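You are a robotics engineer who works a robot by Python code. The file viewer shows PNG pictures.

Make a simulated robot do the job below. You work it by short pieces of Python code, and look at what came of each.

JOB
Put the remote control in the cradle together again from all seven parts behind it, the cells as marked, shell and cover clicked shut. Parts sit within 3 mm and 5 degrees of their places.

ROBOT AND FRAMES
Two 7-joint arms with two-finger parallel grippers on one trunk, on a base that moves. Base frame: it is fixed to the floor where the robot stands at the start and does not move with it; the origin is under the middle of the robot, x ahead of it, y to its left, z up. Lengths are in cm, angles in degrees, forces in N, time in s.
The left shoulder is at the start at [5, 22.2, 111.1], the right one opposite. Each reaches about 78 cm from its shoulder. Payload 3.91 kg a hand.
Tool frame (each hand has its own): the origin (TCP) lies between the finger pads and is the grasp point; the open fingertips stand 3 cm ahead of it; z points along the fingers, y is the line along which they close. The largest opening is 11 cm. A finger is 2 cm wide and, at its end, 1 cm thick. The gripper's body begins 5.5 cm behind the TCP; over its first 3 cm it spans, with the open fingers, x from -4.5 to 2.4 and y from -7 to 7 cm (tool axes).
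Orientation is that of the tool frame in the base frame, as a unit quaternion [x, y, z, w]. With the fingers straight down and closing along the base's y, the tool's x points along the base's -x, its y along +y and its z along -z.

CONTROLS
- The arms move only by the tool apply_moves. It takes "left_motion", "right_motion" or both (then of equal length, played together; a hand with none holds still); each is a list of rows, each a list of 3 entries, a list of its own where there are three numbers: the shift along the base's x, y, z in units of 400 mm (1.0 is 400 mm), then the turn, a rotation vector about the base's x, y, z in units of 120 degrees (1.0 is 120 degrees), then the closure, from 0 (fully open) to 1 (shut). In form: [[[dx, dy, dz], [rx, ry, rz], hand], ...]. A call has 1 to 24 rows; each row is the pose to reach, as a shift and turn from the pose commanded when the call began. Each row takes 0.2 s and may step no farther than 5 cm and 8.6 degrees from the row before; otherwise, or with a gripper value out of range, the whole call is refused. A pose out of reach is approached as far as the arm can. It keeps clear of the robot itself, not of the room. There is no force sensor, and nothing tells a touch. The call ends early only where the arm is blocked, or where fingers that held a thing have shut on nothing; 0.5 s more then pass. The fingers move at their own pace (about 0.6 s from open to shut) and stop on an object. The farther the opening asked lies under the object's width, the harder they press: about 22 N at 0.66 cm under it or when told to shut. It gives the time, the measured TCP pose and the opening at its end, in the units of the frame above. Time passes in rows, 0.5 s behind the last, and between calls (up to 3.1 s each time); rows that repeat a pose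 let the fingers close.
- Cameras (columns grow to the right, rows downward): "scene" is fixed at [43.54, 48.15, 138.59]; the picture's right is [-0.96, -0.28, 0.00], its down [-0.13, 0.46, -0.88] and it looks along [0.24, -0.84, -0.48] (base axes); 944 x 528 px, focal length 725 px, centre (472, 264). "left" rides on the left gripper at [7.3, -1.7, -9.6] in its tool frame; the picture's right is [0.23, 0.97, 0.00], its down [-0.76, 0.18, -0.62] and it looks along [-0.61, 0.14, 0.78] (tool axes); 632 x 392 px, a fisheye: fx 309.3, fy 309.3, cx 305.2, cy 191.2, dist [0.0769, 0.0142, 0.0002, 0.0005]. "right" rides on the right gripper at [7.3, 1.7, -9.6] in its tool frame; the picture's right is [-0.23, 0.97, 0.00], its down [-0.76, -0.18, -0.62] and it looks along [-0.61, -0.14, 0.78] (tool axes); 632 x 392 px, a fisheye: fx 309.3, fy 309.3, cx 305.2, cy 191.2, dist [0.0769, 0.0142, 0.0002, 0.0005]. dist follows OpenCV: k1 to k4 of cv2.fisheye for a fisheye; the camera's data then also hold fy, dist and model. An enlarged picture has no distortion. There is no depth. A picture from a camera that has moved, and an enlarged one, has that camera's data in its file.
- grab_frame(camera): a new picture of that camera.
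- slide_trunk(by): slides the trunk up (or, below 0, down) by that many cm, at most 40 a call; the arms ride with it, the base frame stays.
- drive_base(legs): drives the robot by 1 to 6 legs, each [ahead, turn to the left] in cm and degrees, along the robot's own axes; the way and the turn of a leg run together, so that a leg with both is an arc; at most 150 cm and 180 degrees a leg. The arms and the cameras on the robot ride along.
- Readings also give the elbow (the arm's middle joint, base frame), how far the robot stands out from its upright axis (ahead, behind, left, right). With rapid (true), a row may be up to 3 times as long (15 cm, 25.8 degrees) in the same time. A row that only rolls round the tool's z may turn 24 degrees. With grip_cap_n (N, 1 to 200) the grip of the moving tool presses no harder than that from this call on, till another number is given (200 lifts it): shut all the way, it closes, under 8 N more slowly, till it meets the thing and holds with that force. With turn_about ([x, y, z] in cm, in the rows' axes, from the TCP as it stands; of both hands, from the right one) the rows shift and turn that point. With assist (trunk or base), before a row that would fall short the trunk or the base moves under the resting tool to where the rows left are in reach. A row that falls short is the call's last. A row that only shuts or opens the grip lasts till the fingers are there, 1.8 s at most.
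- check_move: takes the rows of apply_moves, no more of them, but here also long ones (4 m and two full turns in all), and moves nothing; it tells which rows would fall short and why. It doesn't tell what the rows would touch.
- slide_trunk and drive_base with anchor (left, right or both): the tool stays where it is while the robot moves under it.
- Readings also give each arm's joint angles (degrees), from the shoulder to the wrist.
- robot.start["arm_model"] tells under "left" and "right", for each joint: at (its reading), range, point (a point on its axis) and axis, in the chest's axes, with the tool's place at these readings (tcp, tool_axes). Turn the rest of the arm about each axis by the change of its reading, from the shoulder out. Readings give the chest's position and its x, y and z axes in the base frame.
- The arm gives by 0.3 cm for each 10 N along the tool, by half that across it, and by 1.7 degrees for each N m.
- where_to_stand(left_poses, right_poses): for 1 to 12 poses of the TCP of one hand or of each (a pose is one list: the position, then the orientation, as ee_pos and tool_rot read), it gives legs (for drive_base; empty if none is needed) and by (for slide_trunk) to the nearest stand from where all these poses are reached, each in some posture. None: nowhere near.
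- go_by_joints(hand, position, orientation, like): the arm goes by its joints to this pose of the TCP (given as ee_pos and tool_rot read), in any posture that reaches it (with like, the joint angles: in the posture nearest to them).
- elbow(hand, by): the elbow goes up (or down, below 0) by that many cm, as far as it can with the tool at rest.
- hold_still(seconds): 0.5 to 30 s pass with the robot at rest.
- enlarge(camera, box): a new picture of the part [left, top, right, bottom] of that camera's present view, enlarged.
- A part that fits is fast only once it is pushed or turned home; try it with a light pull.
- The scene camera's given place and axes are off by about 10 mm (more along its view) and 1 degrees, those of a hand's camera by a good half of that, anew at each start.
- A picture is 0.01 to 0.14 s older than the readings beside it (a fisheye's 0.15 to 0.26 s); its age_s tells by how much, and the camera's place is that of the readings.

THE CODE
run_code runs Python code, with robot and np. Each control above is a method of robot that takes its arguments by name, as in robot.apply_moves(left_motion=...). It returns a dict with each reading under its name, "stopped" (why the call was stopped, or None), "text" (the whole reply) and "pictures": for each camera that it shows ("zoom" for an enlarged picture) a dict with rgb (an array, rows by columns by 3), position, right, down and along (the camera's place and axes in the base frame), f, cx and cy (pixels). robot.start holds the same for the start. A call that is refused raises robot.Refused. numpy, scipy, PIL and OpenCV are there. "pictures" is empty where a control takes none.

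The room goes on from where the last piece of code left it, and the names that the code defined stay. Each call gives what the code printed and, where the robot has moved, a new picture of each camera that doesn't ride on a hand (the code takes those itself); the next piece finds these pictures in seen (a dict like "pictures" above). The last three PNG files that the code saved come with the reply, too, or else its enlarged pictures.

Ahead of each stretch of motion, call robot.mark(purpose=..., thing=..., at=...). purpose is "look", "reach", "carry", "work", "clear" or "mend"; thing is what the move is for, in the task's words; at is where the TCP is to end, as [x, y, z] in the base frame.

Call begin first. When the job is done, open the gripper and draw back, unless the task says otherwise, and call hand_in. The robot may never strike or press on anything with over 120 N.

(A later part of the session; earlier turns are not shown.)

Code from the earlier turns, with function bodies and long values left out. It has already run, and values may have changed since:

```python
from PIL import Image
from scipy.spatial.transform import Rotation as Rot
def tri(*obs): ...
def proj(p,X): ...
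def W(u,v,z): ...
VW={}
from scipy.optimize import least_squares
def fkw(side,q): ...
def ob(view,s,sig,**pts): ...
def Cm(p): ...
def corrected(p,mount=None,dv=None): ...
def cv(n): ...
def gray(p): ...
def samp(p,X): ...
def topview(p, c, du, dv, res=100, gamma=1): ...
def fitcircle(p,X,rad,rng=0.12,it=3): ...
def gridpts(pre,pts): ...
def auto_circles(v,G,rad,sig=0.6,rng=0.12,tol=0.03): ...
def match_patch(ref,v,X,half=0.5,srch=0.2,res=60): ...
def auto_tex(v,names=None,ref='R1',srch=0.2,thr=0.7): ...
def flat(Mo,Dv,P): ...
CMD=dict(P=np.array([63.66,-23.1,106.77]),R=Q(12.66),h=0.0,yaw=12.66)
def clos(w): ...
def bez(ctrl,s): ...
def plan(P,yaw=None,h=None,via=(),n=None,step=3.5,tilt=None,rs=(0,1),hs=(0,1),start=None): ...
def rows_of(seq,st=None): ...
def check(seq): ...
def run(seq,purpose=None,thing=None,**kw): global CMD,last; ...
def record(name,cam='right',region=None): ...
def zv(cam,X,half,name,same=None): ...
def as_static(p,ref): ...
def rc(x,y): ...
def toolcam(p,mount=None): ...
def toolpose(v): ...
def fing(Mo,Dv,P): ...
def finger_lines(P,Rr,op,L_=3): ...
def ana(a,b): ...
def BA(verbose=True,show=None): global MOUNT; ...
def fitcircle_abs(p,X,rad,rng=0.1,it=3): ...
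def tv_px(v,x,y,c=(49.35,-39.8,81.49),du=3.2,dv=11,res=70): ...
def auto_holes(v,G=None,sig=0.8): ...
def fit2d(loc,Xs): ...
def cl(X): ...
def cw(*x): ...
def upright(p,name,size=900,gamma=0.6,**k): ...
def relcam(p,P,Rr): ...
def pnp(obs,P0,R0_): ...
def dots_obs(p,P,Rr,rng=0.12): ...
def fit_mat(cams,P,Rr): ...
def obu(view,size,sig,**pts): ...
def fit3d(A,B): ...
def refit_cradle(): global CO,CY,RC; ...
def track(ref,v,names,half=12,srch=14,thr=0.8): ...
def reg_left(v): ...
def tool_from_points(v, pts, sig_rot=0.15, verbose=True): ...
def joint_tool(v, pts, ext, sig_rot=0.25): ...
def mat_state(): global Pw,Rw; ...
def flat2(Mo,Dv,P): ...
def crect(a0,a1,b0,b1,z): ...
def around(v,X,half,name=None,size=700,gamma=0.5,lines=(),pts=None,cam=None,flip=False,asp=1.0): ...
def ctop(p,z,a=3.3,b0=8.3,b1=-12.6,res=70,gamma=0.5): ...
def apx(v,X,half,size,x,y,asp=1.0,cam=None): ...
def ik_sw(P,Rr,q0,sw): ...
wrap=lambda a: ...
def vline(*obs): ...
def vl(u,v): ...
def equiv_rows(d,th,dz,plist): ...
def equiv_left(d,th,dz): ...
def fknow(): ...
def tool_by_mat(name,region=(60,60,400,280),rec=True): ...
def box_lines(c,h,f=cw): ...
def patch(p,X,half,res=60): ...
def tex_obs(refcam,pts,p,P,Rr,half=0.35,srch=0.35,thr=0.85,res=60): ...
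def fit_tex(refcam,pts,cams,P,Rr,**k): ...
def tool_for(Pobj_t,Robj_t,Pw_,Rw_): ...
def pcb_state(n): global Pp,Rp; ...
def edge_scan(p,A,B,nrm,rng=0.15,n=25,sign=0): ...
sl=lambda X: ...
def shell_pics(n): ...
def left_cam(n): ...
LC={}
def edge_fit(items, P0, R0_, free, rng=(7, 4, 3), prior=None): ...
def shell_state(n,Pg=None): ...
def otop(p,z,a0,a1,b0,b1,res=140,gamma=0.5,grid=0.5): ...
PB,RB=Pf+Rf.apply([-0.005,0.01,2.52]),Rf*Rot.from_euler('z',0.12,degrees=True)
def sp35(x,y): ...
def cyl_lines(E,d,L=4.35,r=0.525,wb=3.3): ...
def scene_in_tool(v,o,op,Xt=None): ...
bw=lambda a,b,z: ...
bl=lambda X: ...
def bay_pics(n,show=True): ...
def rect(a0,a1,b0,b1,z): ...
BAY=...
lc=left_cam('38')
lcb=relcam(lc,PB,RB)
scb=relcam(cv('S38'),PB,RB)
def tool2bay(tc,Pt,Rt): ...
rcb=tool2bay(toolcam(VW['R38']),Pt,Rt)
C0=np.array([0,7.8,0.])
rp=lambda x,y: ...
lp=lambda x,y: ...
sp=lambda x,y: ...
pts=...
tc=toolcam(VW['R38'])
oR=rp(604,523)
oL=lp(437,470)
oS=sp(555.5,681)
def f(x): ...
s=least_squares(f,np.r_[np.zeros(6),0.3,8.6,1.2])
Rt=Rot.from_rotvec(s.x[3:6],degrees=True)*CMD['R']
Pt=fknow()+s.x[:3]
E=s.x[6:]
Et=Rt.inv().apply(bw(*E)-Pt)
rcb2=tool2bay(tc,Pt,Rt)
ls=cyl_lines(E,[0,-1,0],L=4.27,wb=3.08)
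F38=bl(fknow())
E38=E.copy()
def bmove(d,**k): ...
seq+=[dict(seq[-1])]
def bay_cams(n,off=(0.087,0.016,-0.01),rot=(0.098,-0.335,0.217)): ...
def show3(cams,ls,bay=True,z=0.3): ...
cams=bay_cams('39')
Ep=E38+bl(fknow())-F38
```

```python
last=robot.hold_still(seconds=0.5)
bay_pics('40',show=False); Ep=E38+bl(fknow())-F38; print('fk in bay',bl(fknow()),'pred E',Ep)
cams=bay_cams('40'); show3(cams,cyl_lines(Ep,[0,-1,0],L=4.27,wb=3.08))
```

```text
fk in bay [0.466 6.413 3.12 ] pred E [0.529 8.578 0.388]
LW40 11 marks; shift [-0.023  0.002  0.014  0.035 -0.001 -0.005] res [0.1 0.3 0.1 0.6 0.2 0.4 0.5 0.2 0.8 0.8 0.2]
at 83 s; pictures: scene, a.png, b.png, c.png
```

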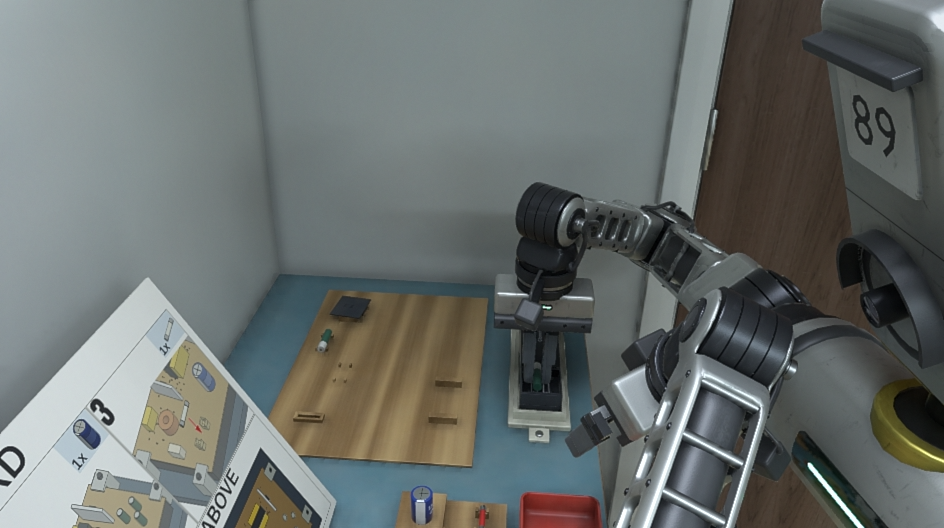

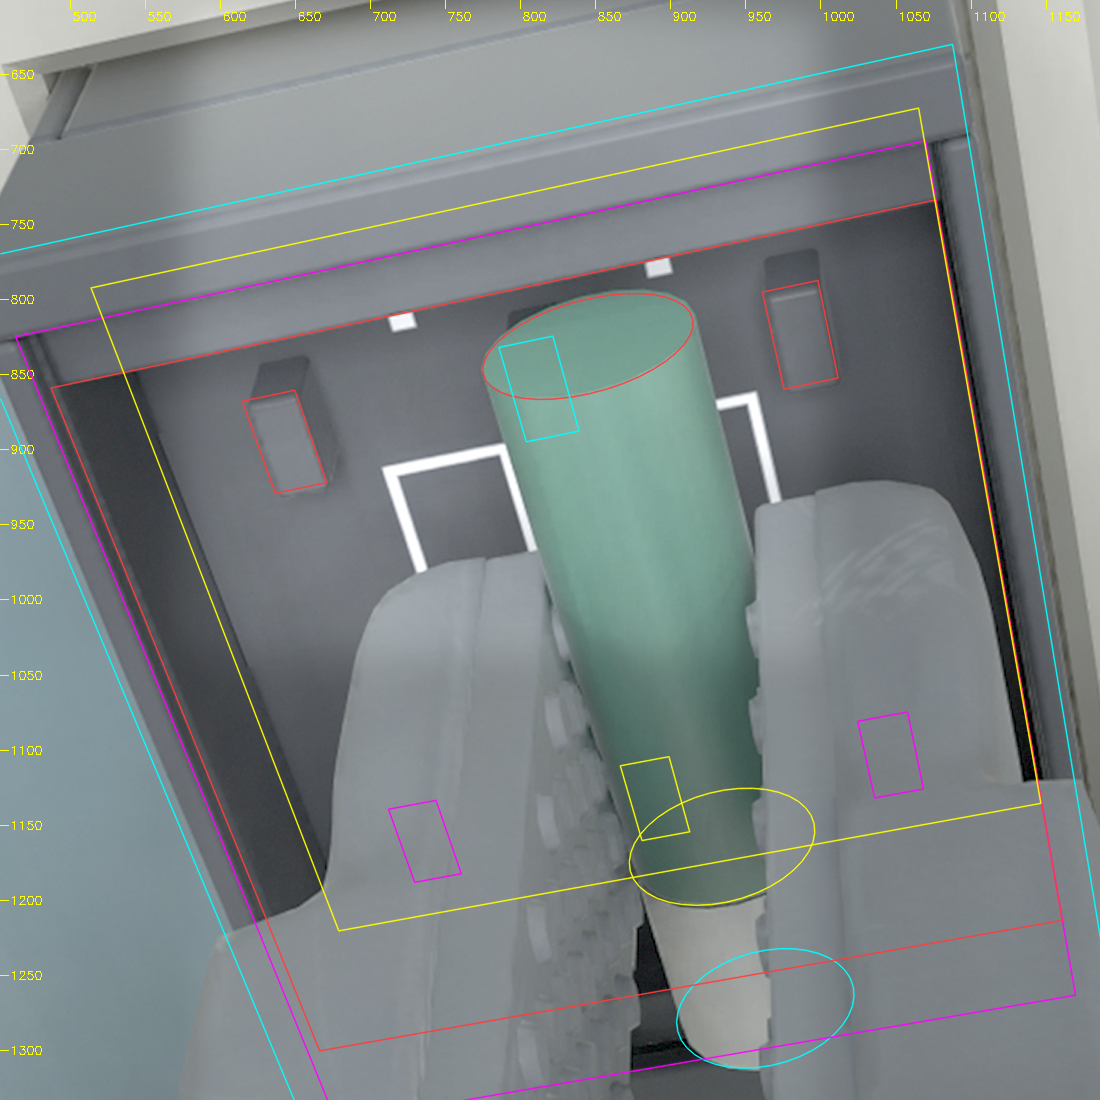

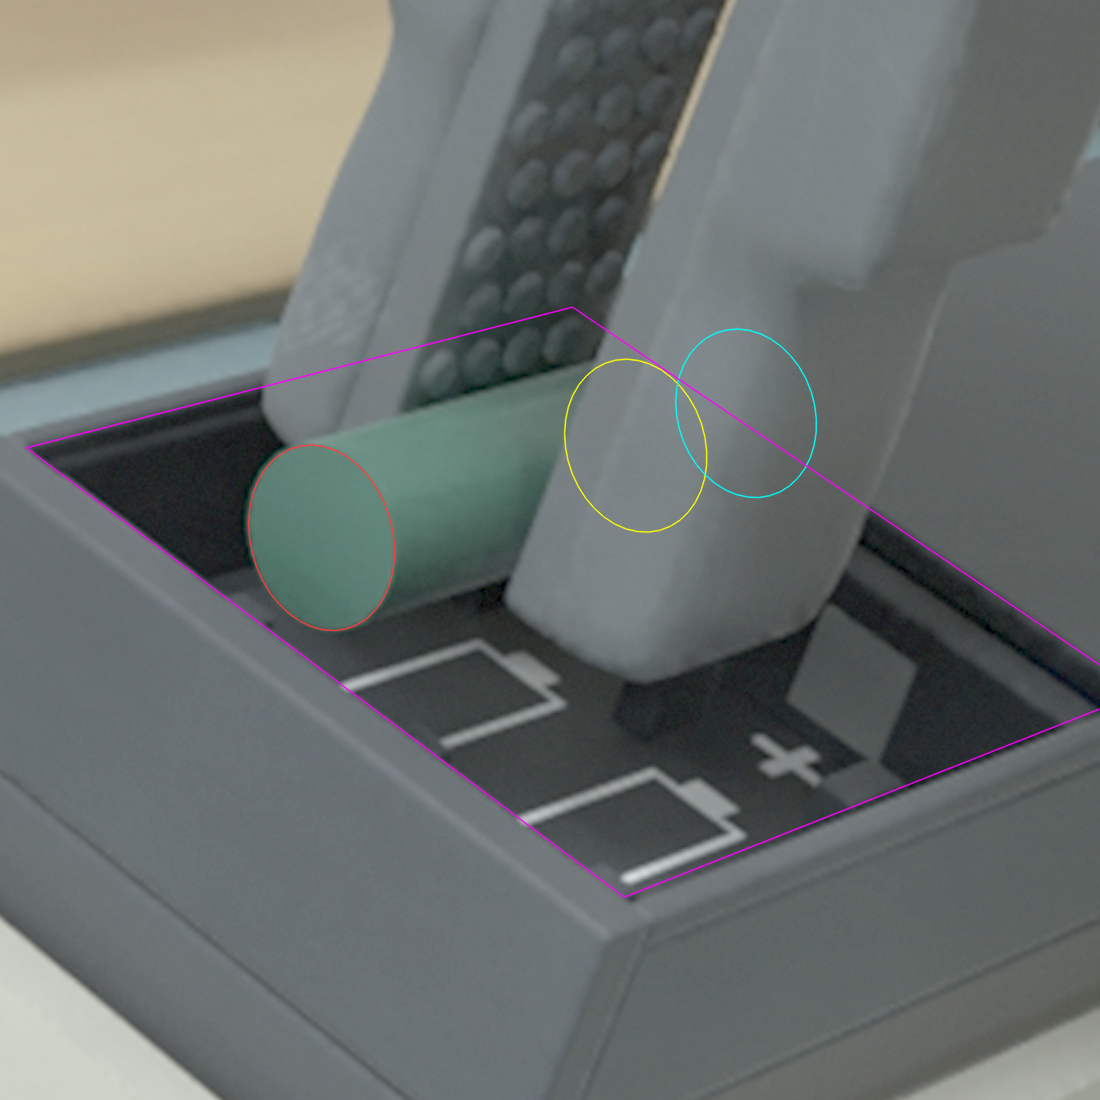

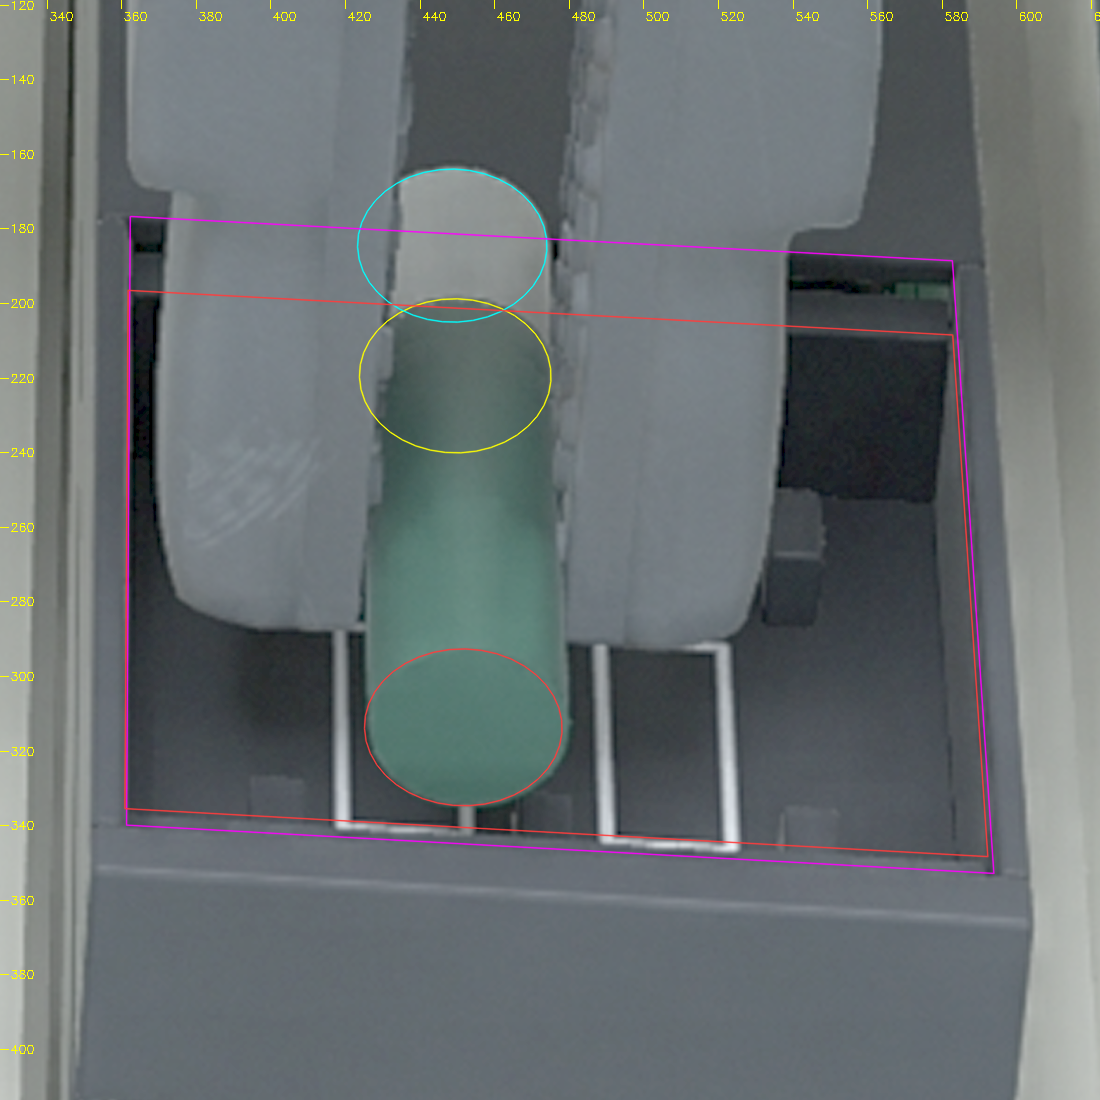

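```python
seq=bmove([0.0,0.025,-0.85],n=4); seq+=[dict(seq[-1])]*2
r=run(seq,'carry','cell')
bay_pics('41',show=False); Ep=E38+bl(fknow())-F38; print('fk in bay',bl(fknow()),'pred E',Ep)
cams=bay_cams('41'); show3(cams,cyl_lines(Ep,[0,-1,0],L=4.27,wb=3.08))
```

```text
6 rows; t 84.2 cmd [ 49.773 -33.451  86.295] read-cmd [-0.095 -0.038  0.145] fk-cmd [-0.061 -0.118  0.101] rot err [-0.303 -0.198  0.163] open 0.96
  q [-38.7, 74.8, 61.9, 140.3, -80.7, 113.3, -35.5] elbow [ 33.16 -53.99  93.81] chest [18.32, -1.19, 99.11] Lelbow [41.3, 28.05, 96.14]
["right joints allow a turn about the tool's z of: [210.0, -130.0]"]
fk in bay [0.569 6.448 2.381] pred E [ 0.631  8.612 -0.35 ]
LW41 11 marks; shift [-0.009  0.003  0.006  0.038 -0.003 -0.019] res [0.4 0.4 0.1 0.7 0.3 0.5 0.4 0.2 0.6 0.8 0.3]
at 84 s; pictures: scene, a.png, b.png, c.png
```

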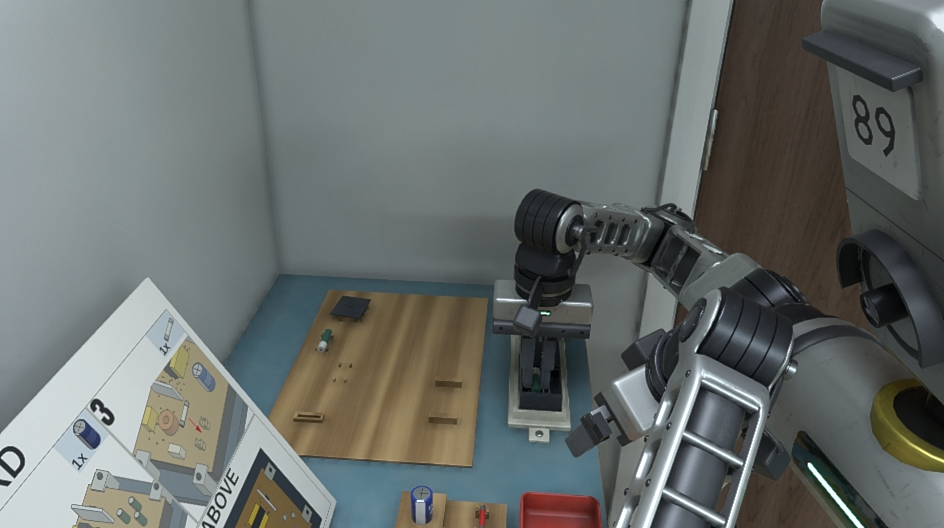

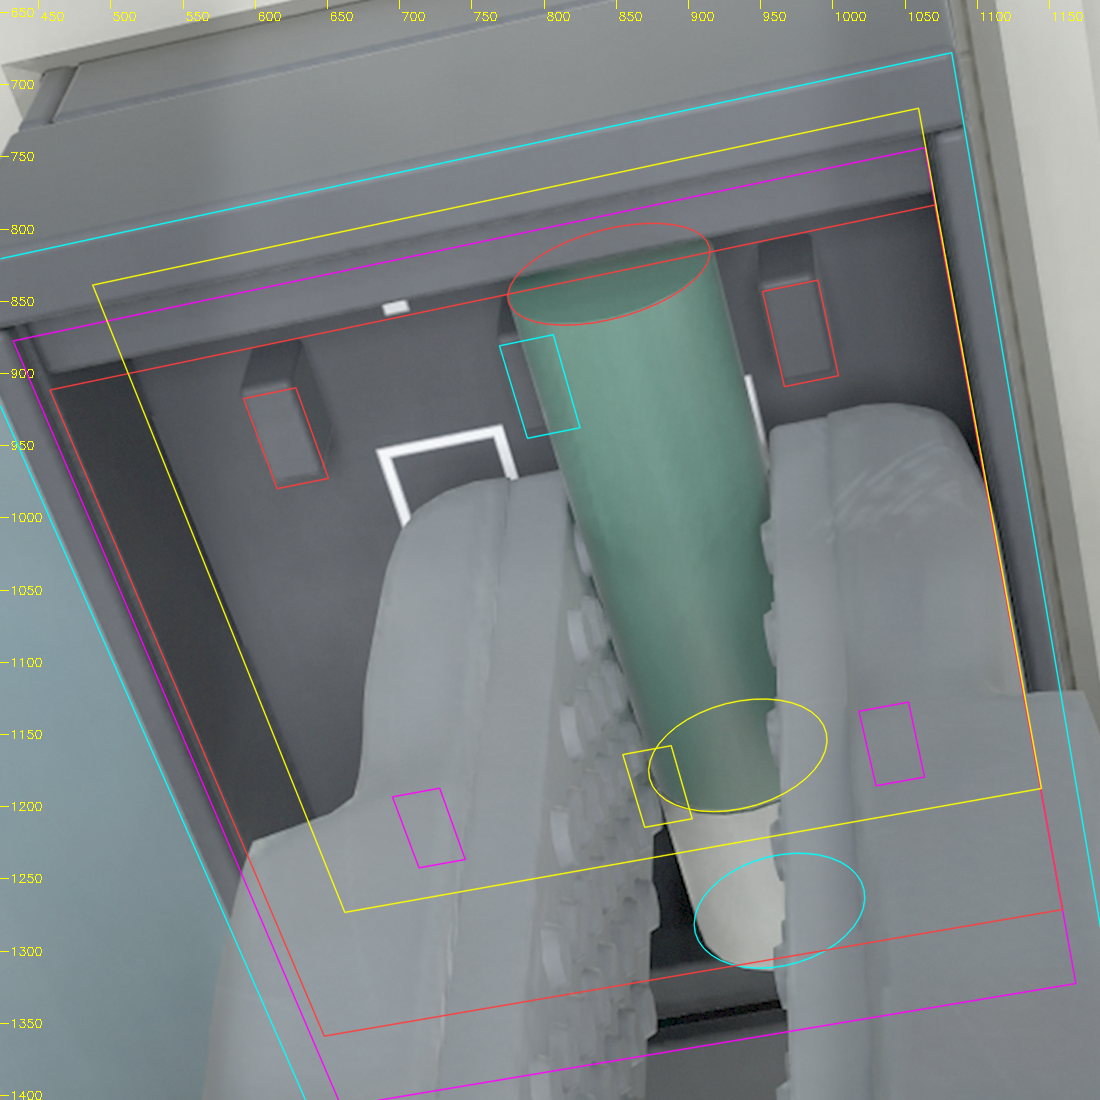

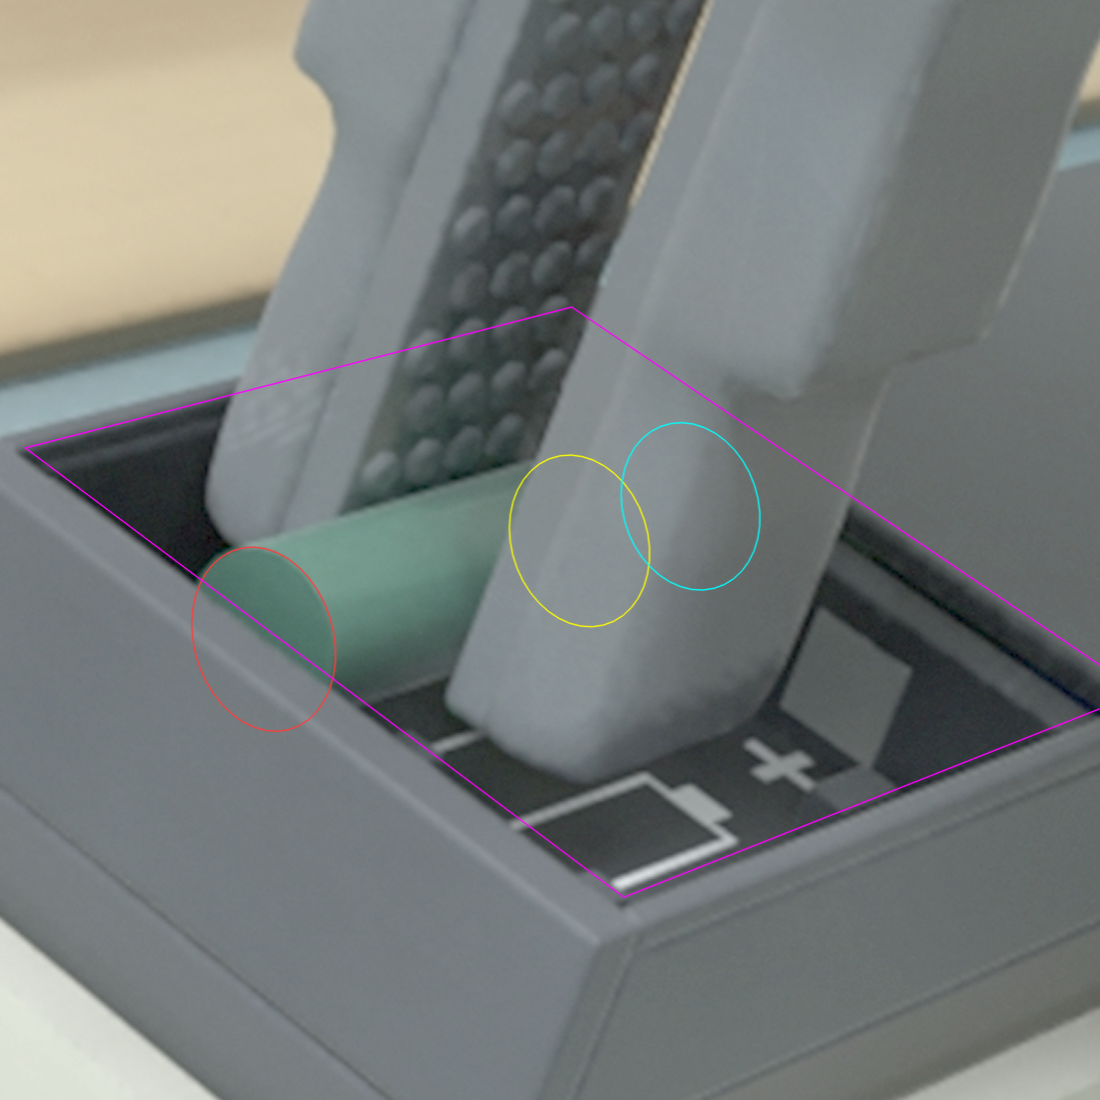

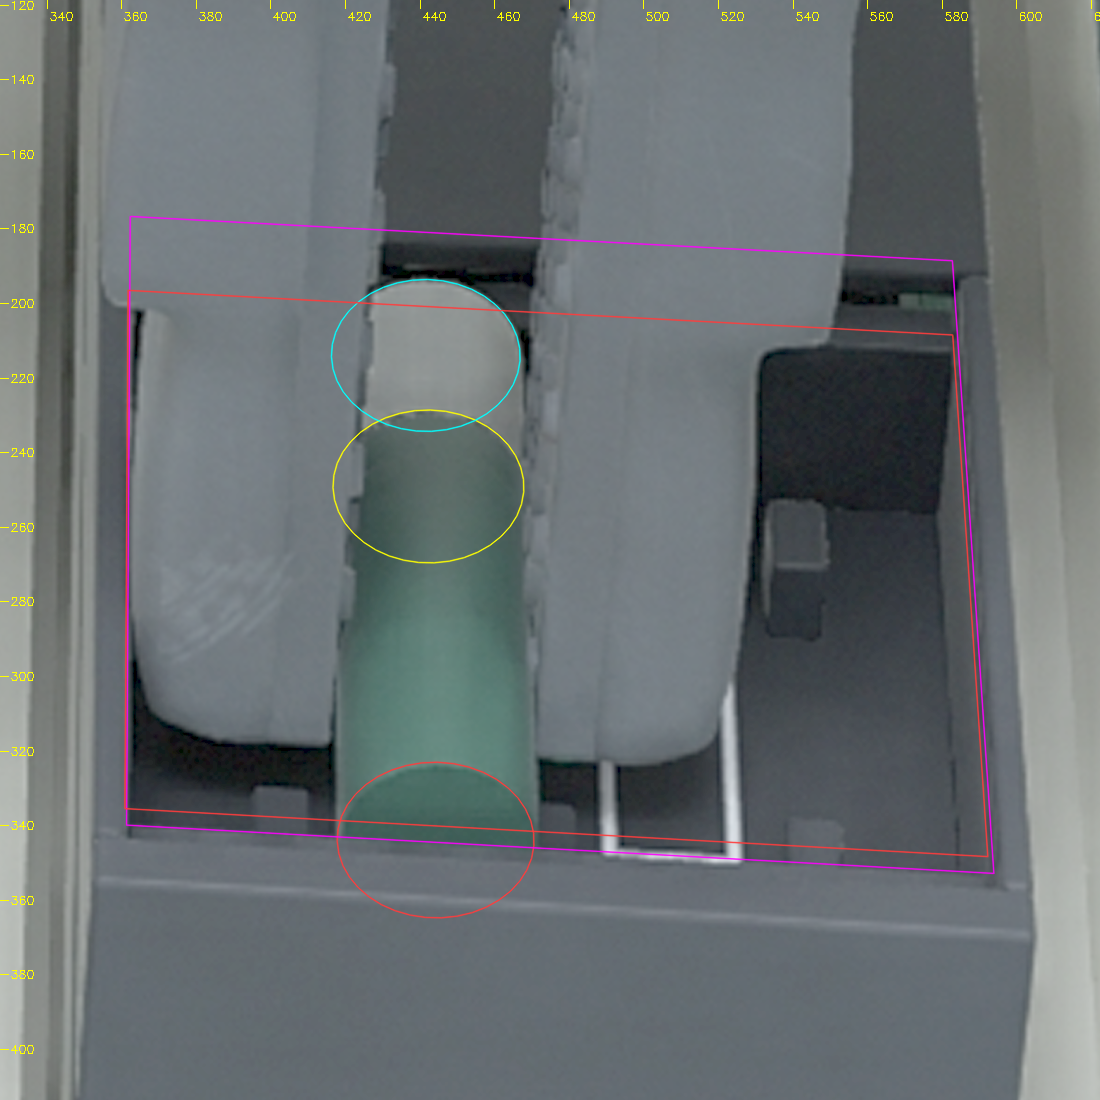

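```python
seq=bmove([-0.11,0.02,-0.17],n=2); seq+=[dict(seq[-1]),dict(seq[-1],h=clos(1.38)),dict(seq[-1],h=clos(1.38)),dict(seq[-1],h=clos(1.38))]
r=run(seq,'carry','cell')
bay_pics('42',show=False); Ep=E38+bl(fknow())-F38; print('fk in bay',bl(fknow()),'pred E',Ep)
cams=bay_cams('42'); show3(cams,cyl_lines(np.array([0.72,8.65,-0.875]),[0,-1,0],L=4.27,wb=3.08))
```

```text
6 rows; t 85.7 cmd [ 49.663 -33.433  86.125] read-cmd [-0.112 -0.12   0.055] fk-cmd [-0.073 -0.163  0.103] rot err [-0.213 -0.269  0.163] open 1.34
  q [-38.8, 74.2, 61.9, 140.7, -81.1, 113.3, -35.6] elbow [ 32.98  -53.879  93.57 ] chest [18.32, -1.18, 99.11] Lelbow [41.3, 28.05, 96.14]
["right joints allow a turn about the tool's z of: [210.0, -130.0]"]
fk in bay [0.446 6.423 2.213] pred E [ 0.508  8.588 -0.518]
LW42 11 marks; shift [-0.011  0.01   0.006  0.029 -0.001 -0.02 ] res [0.4 0.3 0.2 0.6 0.4 0.5 0.6 0.1 0.5 1.  0.2]
at 86 s; pictures: scene, a.png, b.png, c.png
```

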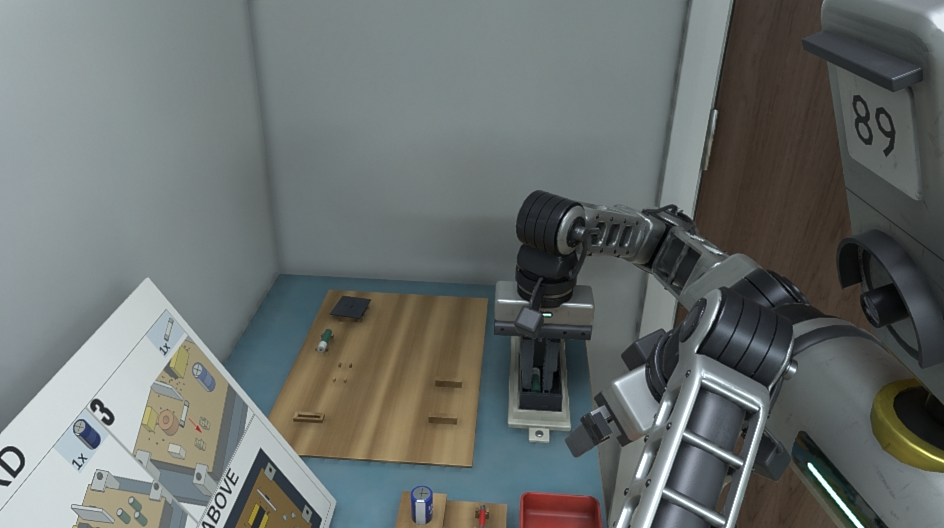

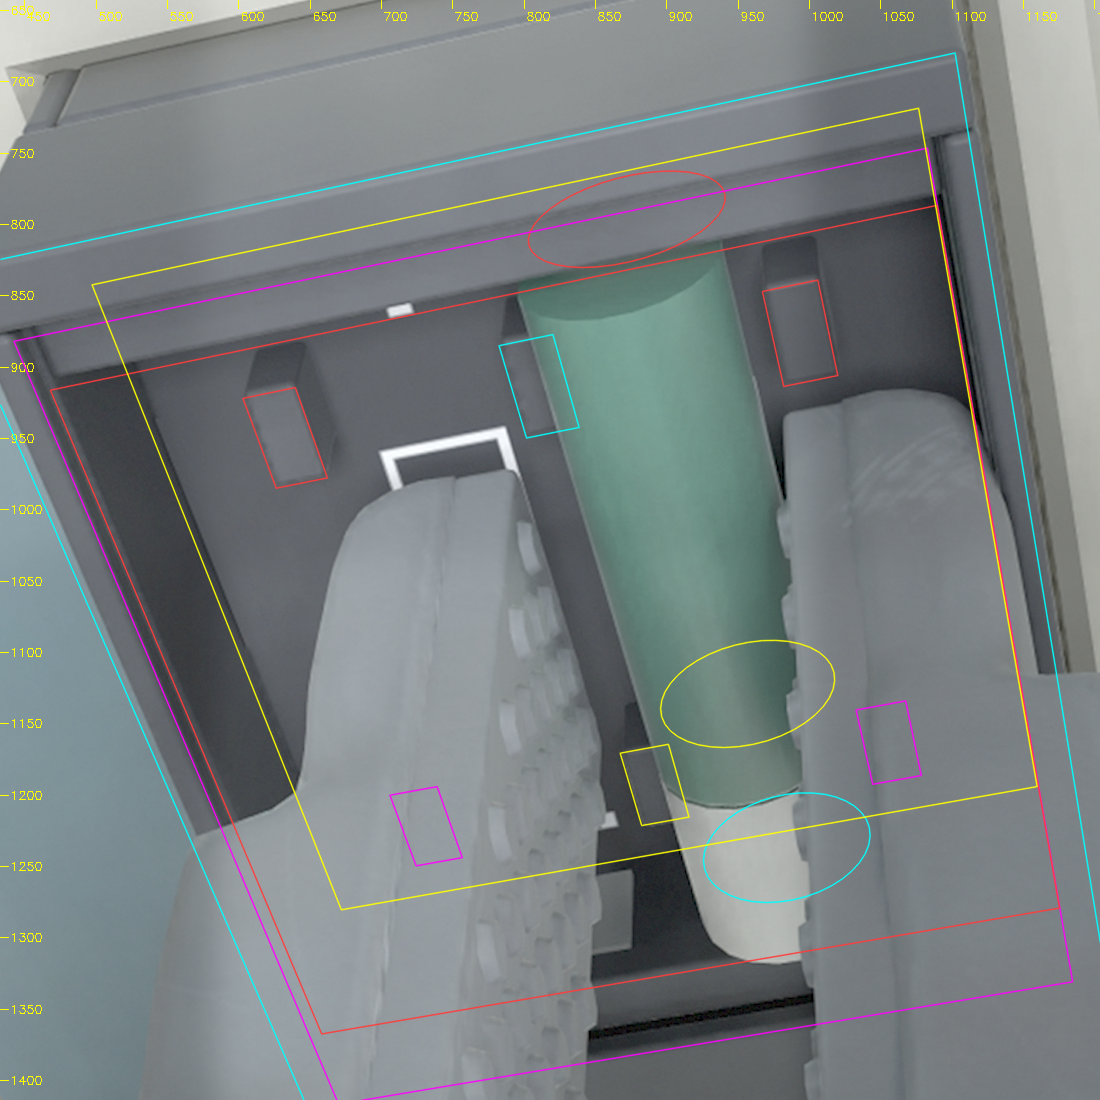

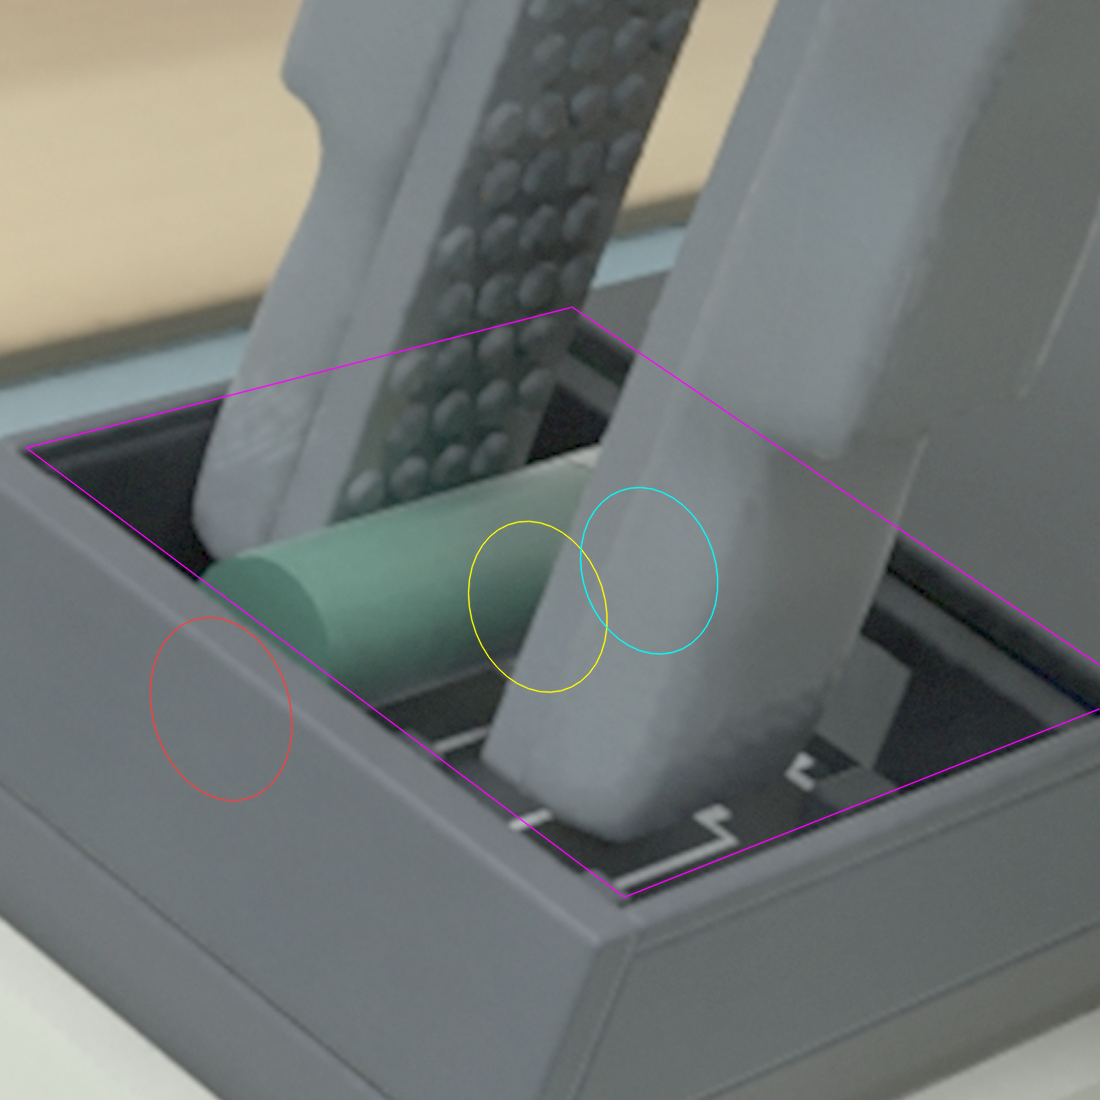

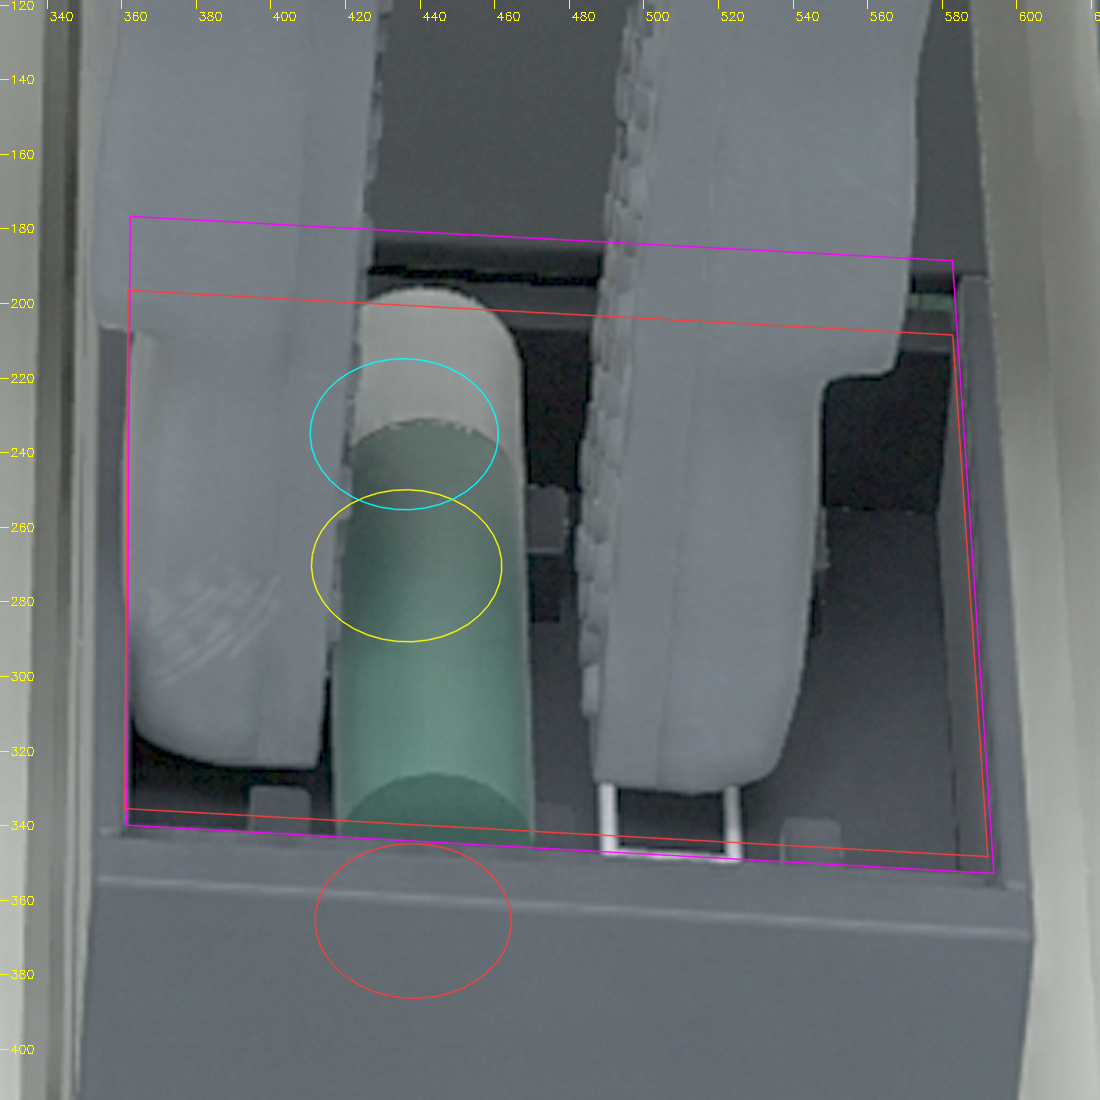

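```python
def logfk(n): 
    return fkw('right',VW['R'+n]['read']['right_joint angles'])[0]
ims=[]
for n in('38','40','42'):
    c=tool2bay(toolcam(VW['R'+n]),logfk(n)+np.array((0.087,0.016,-0.01)),Rot.from_rotvec((0.098,-0.335,0.217),degrees=True)*CMD['R'])
    ims.append(around(None,np.array([0,8.45,-0.6]),1.5,None,1300,cam=c,asp=0.38,gamma=0.6))
Image.fromarray(np.vstack(ims)).save('a.png')
print([k for k in VW])
around(None,np.array([0.6,7.0,-0.5]),2.6,'b.png',1300,cam=cams[1],flip=True,gamma=0.4)
```

```text
['R1', 'L1', 'S2', 'L2', 'L0', 'R0', 'R0b', 'R3', 'S3', 'L3', 'R4', 'S4', 'L4', 'Lt', 'Rt', 'R5', 'L5', 'R6', 'L6', 'R7', 'L7', 'S7', 'R8', 'L8', 'S8', 'S9', 'L9', 'R9', 'R10', 'L10', 'S10', 'S11', 'R11', 'S12', 'Sh', 'Lh', 'R12', 'S13', 'R13', 'R14', 'S14', 'L14', 'R15', 'R16', 'S16', 'L16', 'R17', 'S17', 'R18', 'L18', 'S18', 'R19', 'R20', 'L20', 'S20', 'R21', 'S21', 'L21', 'R22', 'S22', 'L22', 'L23', 'S23', 'L23b', 'R24', 'L24', 'S24', 'R25', 'R26', 'L26', 'S26', 'LW26', 'R27', 'L27', 'S27', 'LW27', 'R28', 'L28', 'S28', 'LW28', 'R29', 'L29', 'S29', 'LW29', 'R30', 'L30', 'S30', 'LW30', 'R31', 'L31', 'S31', 'LW31', 'R32', 'L32', 'S32', 'LW32', 'R33', 'L33', 'S33', 'LW33', 'S33b', 'L33b', 'R34', 'L34', 'S34', 'LW34', 'R35', 'S35', 'S36', 'R36', 'S37', 'R37', 'R38', 'L38', 'S38', 'LW38', 'R39', 'L39', 'S39', 'LW39', 'R40', 'L40', 'S40', 'LW40', 'R41', 'L41', 'S41', 'LW41', 'R42', 'L42', 'S42', 'LW42']
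at 86 s; pictures: a.png, b.png
```

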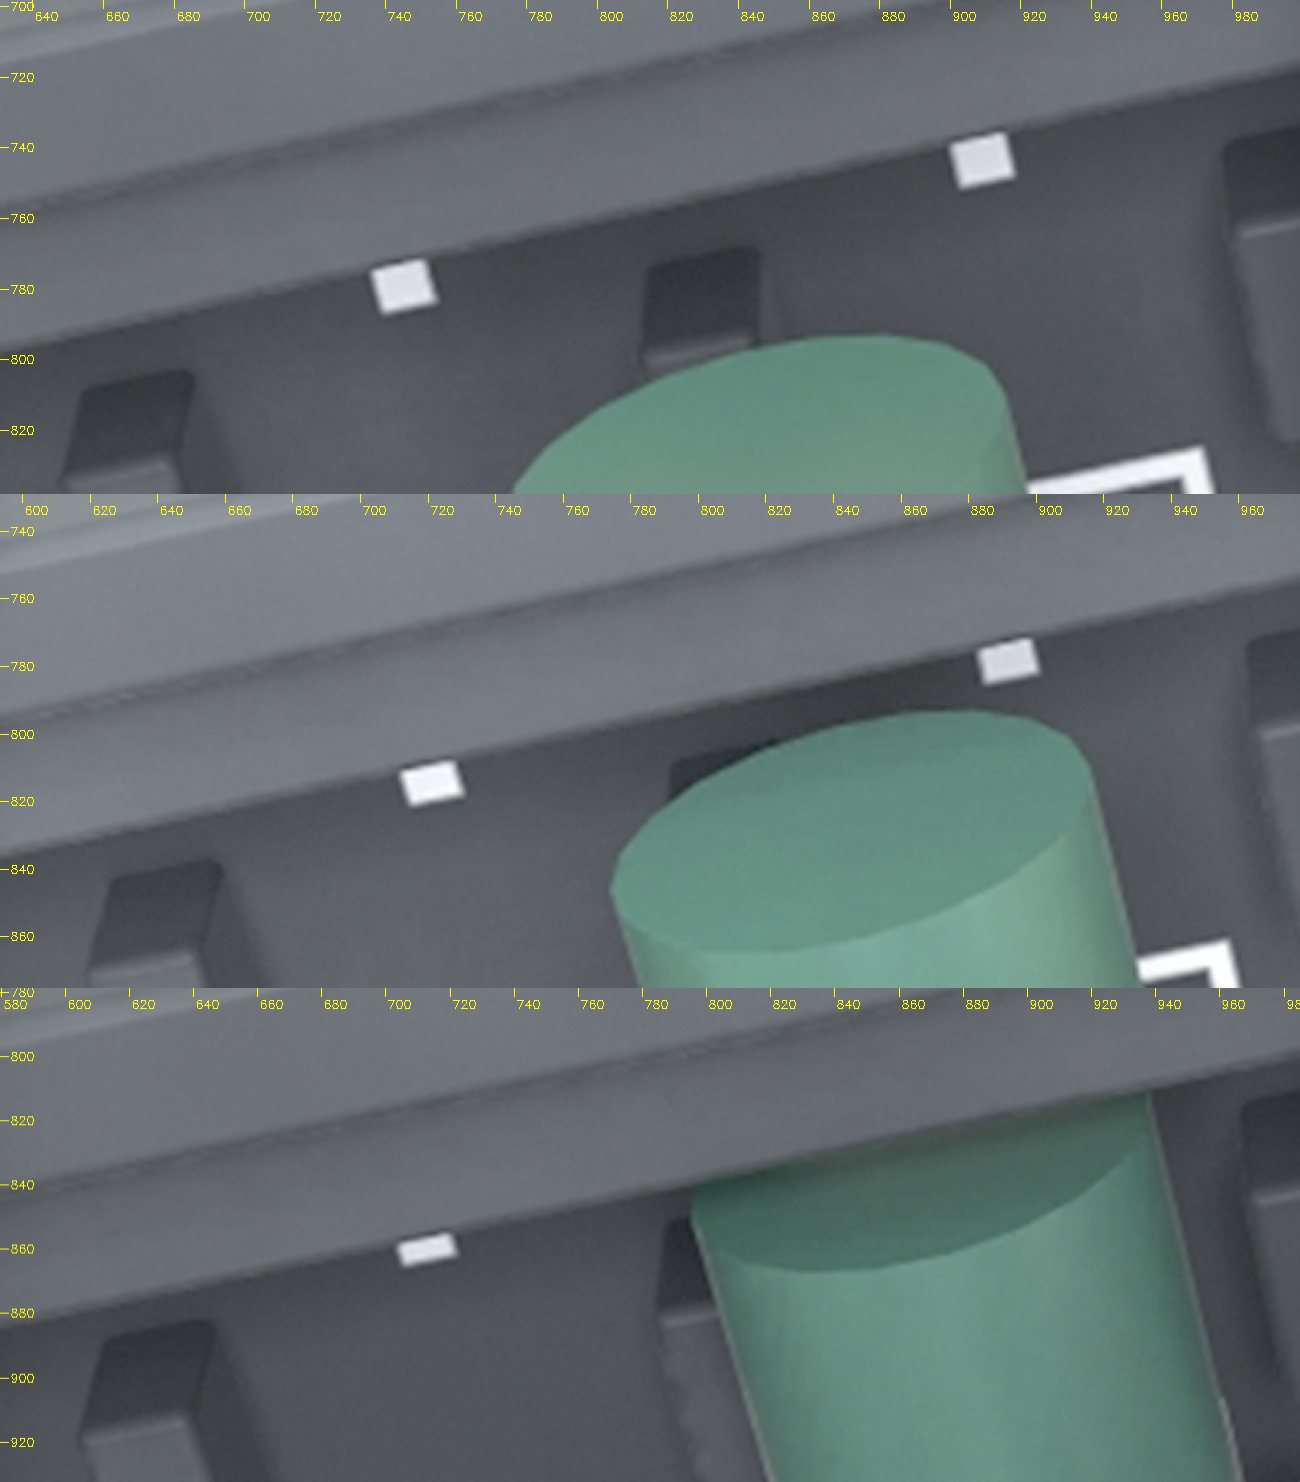

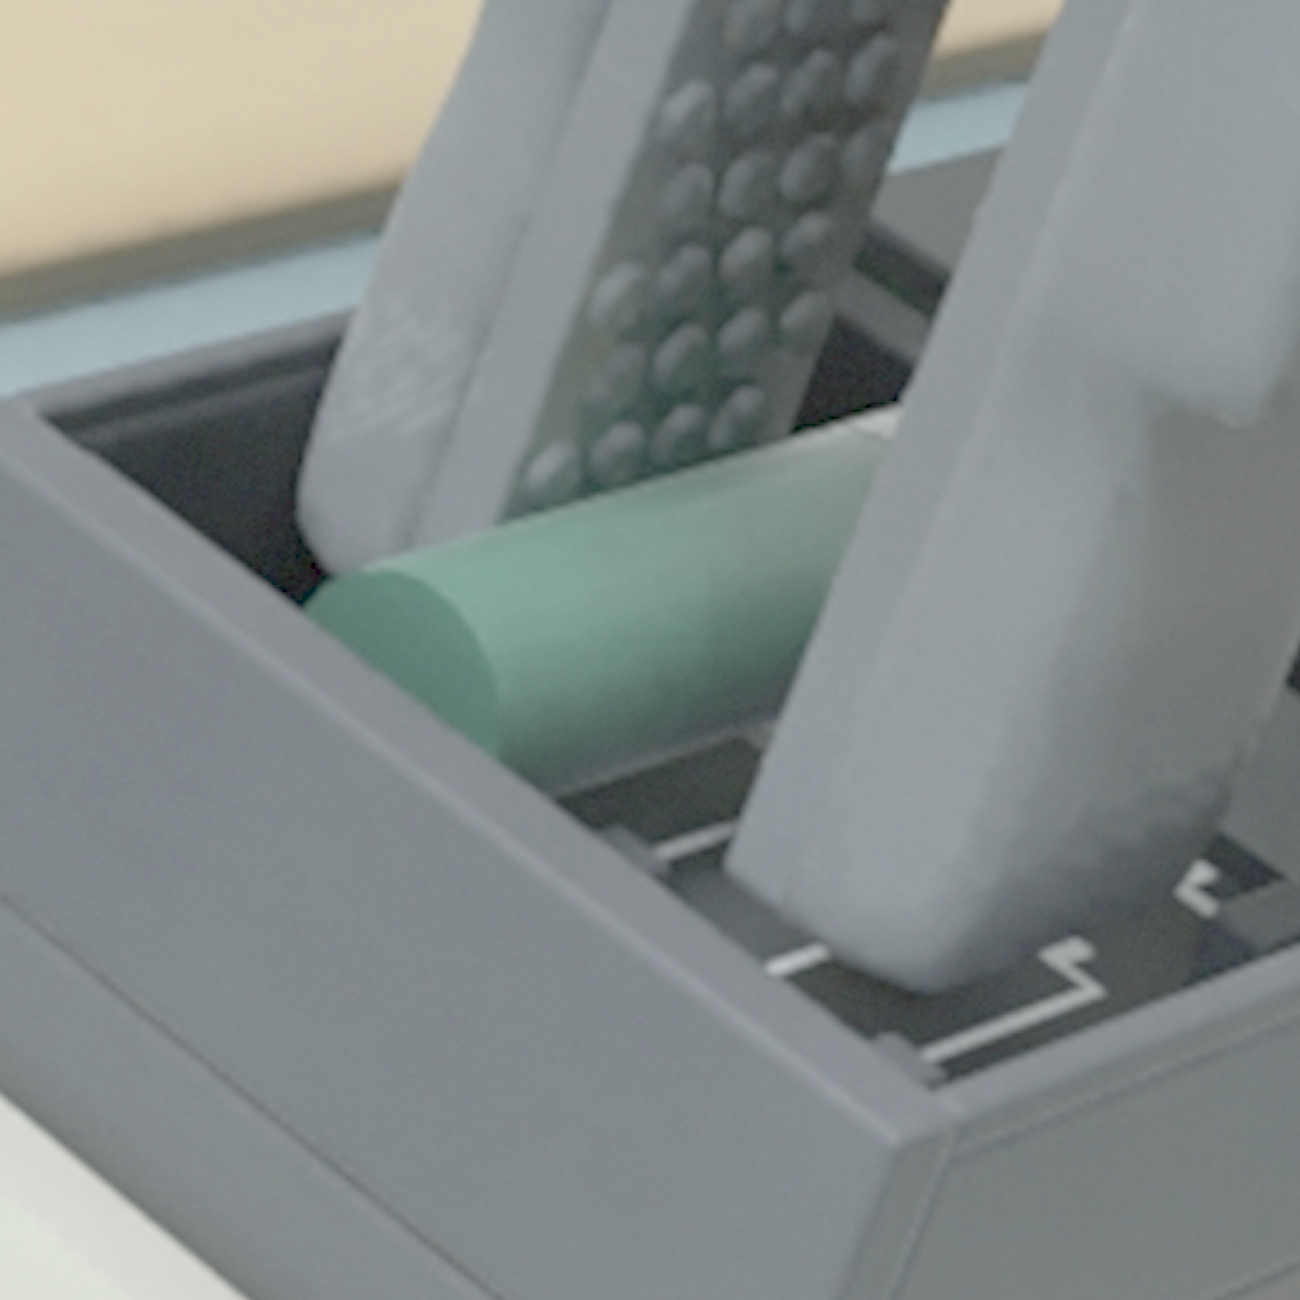

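```python
s1=bmove([0.0,0.05,1.15],n=3)
s2=plan(s1[-1]['P']+RB.apply([0.13,0,0.03]),h=1.0,n=2,hs=(0.4,0.9),start=s1[-1]); s2+=[dict(s2[-1])]
s3=plan(s2[-1]['P']+RB.apply([0,0,-1.1]),n=4,start=s2[-1]); s3+=[dict(s3[-1])]*2
r=run(s1+s2+s3,'work','cell',grip_cap_n=15)
bay_pics('43',show=False); print('fk in bay',bl(fknow()),'tip z',bl(fknow())[2]-3.03,'cmd tip',bl(CMD['P'])[2]-3.03)
cams=bay_cams('43'); show3(cams,cyl_lines(np.array([0.70,8.61,-0.875]),[0,-1,0],L=4.27,wb=3.08))
```

```text
12 rows; t 88.9 cmd [ 49.792 -33.381  86.205] read-cmd [-0.037 -0.084  0.505] fk-cmd [ 0.046 -0.185  0.472] rot err [-0.105 -0.501  0.163] open 0.0
  q [-38.0, 75.0, 61.9, 140.0, -80.3, 113.5, -35.5] elbow [ 33.39  -53.969  93.81 ] chest [18.27, -1.14, 99.12] Lelbow [41.3, 28.05, 96.14]
["right joints allow a turn about the tool's z of: [210.0, -130.0]"]
fk in bay [0.695 6.45  2.662] tip z -0.3678334220293902 cmd tip -0.8399999999999874
LW43 11 marks; shift [-0.054  0.036  0.005  0.001 -0.023 -0.013] res [0.4 0.4 0.2 1.  0.4 0.5 0.3 0.4 0.5 0.6 0.2]
at 89 s; pictures: scene, a.png, b.png, c.png
```

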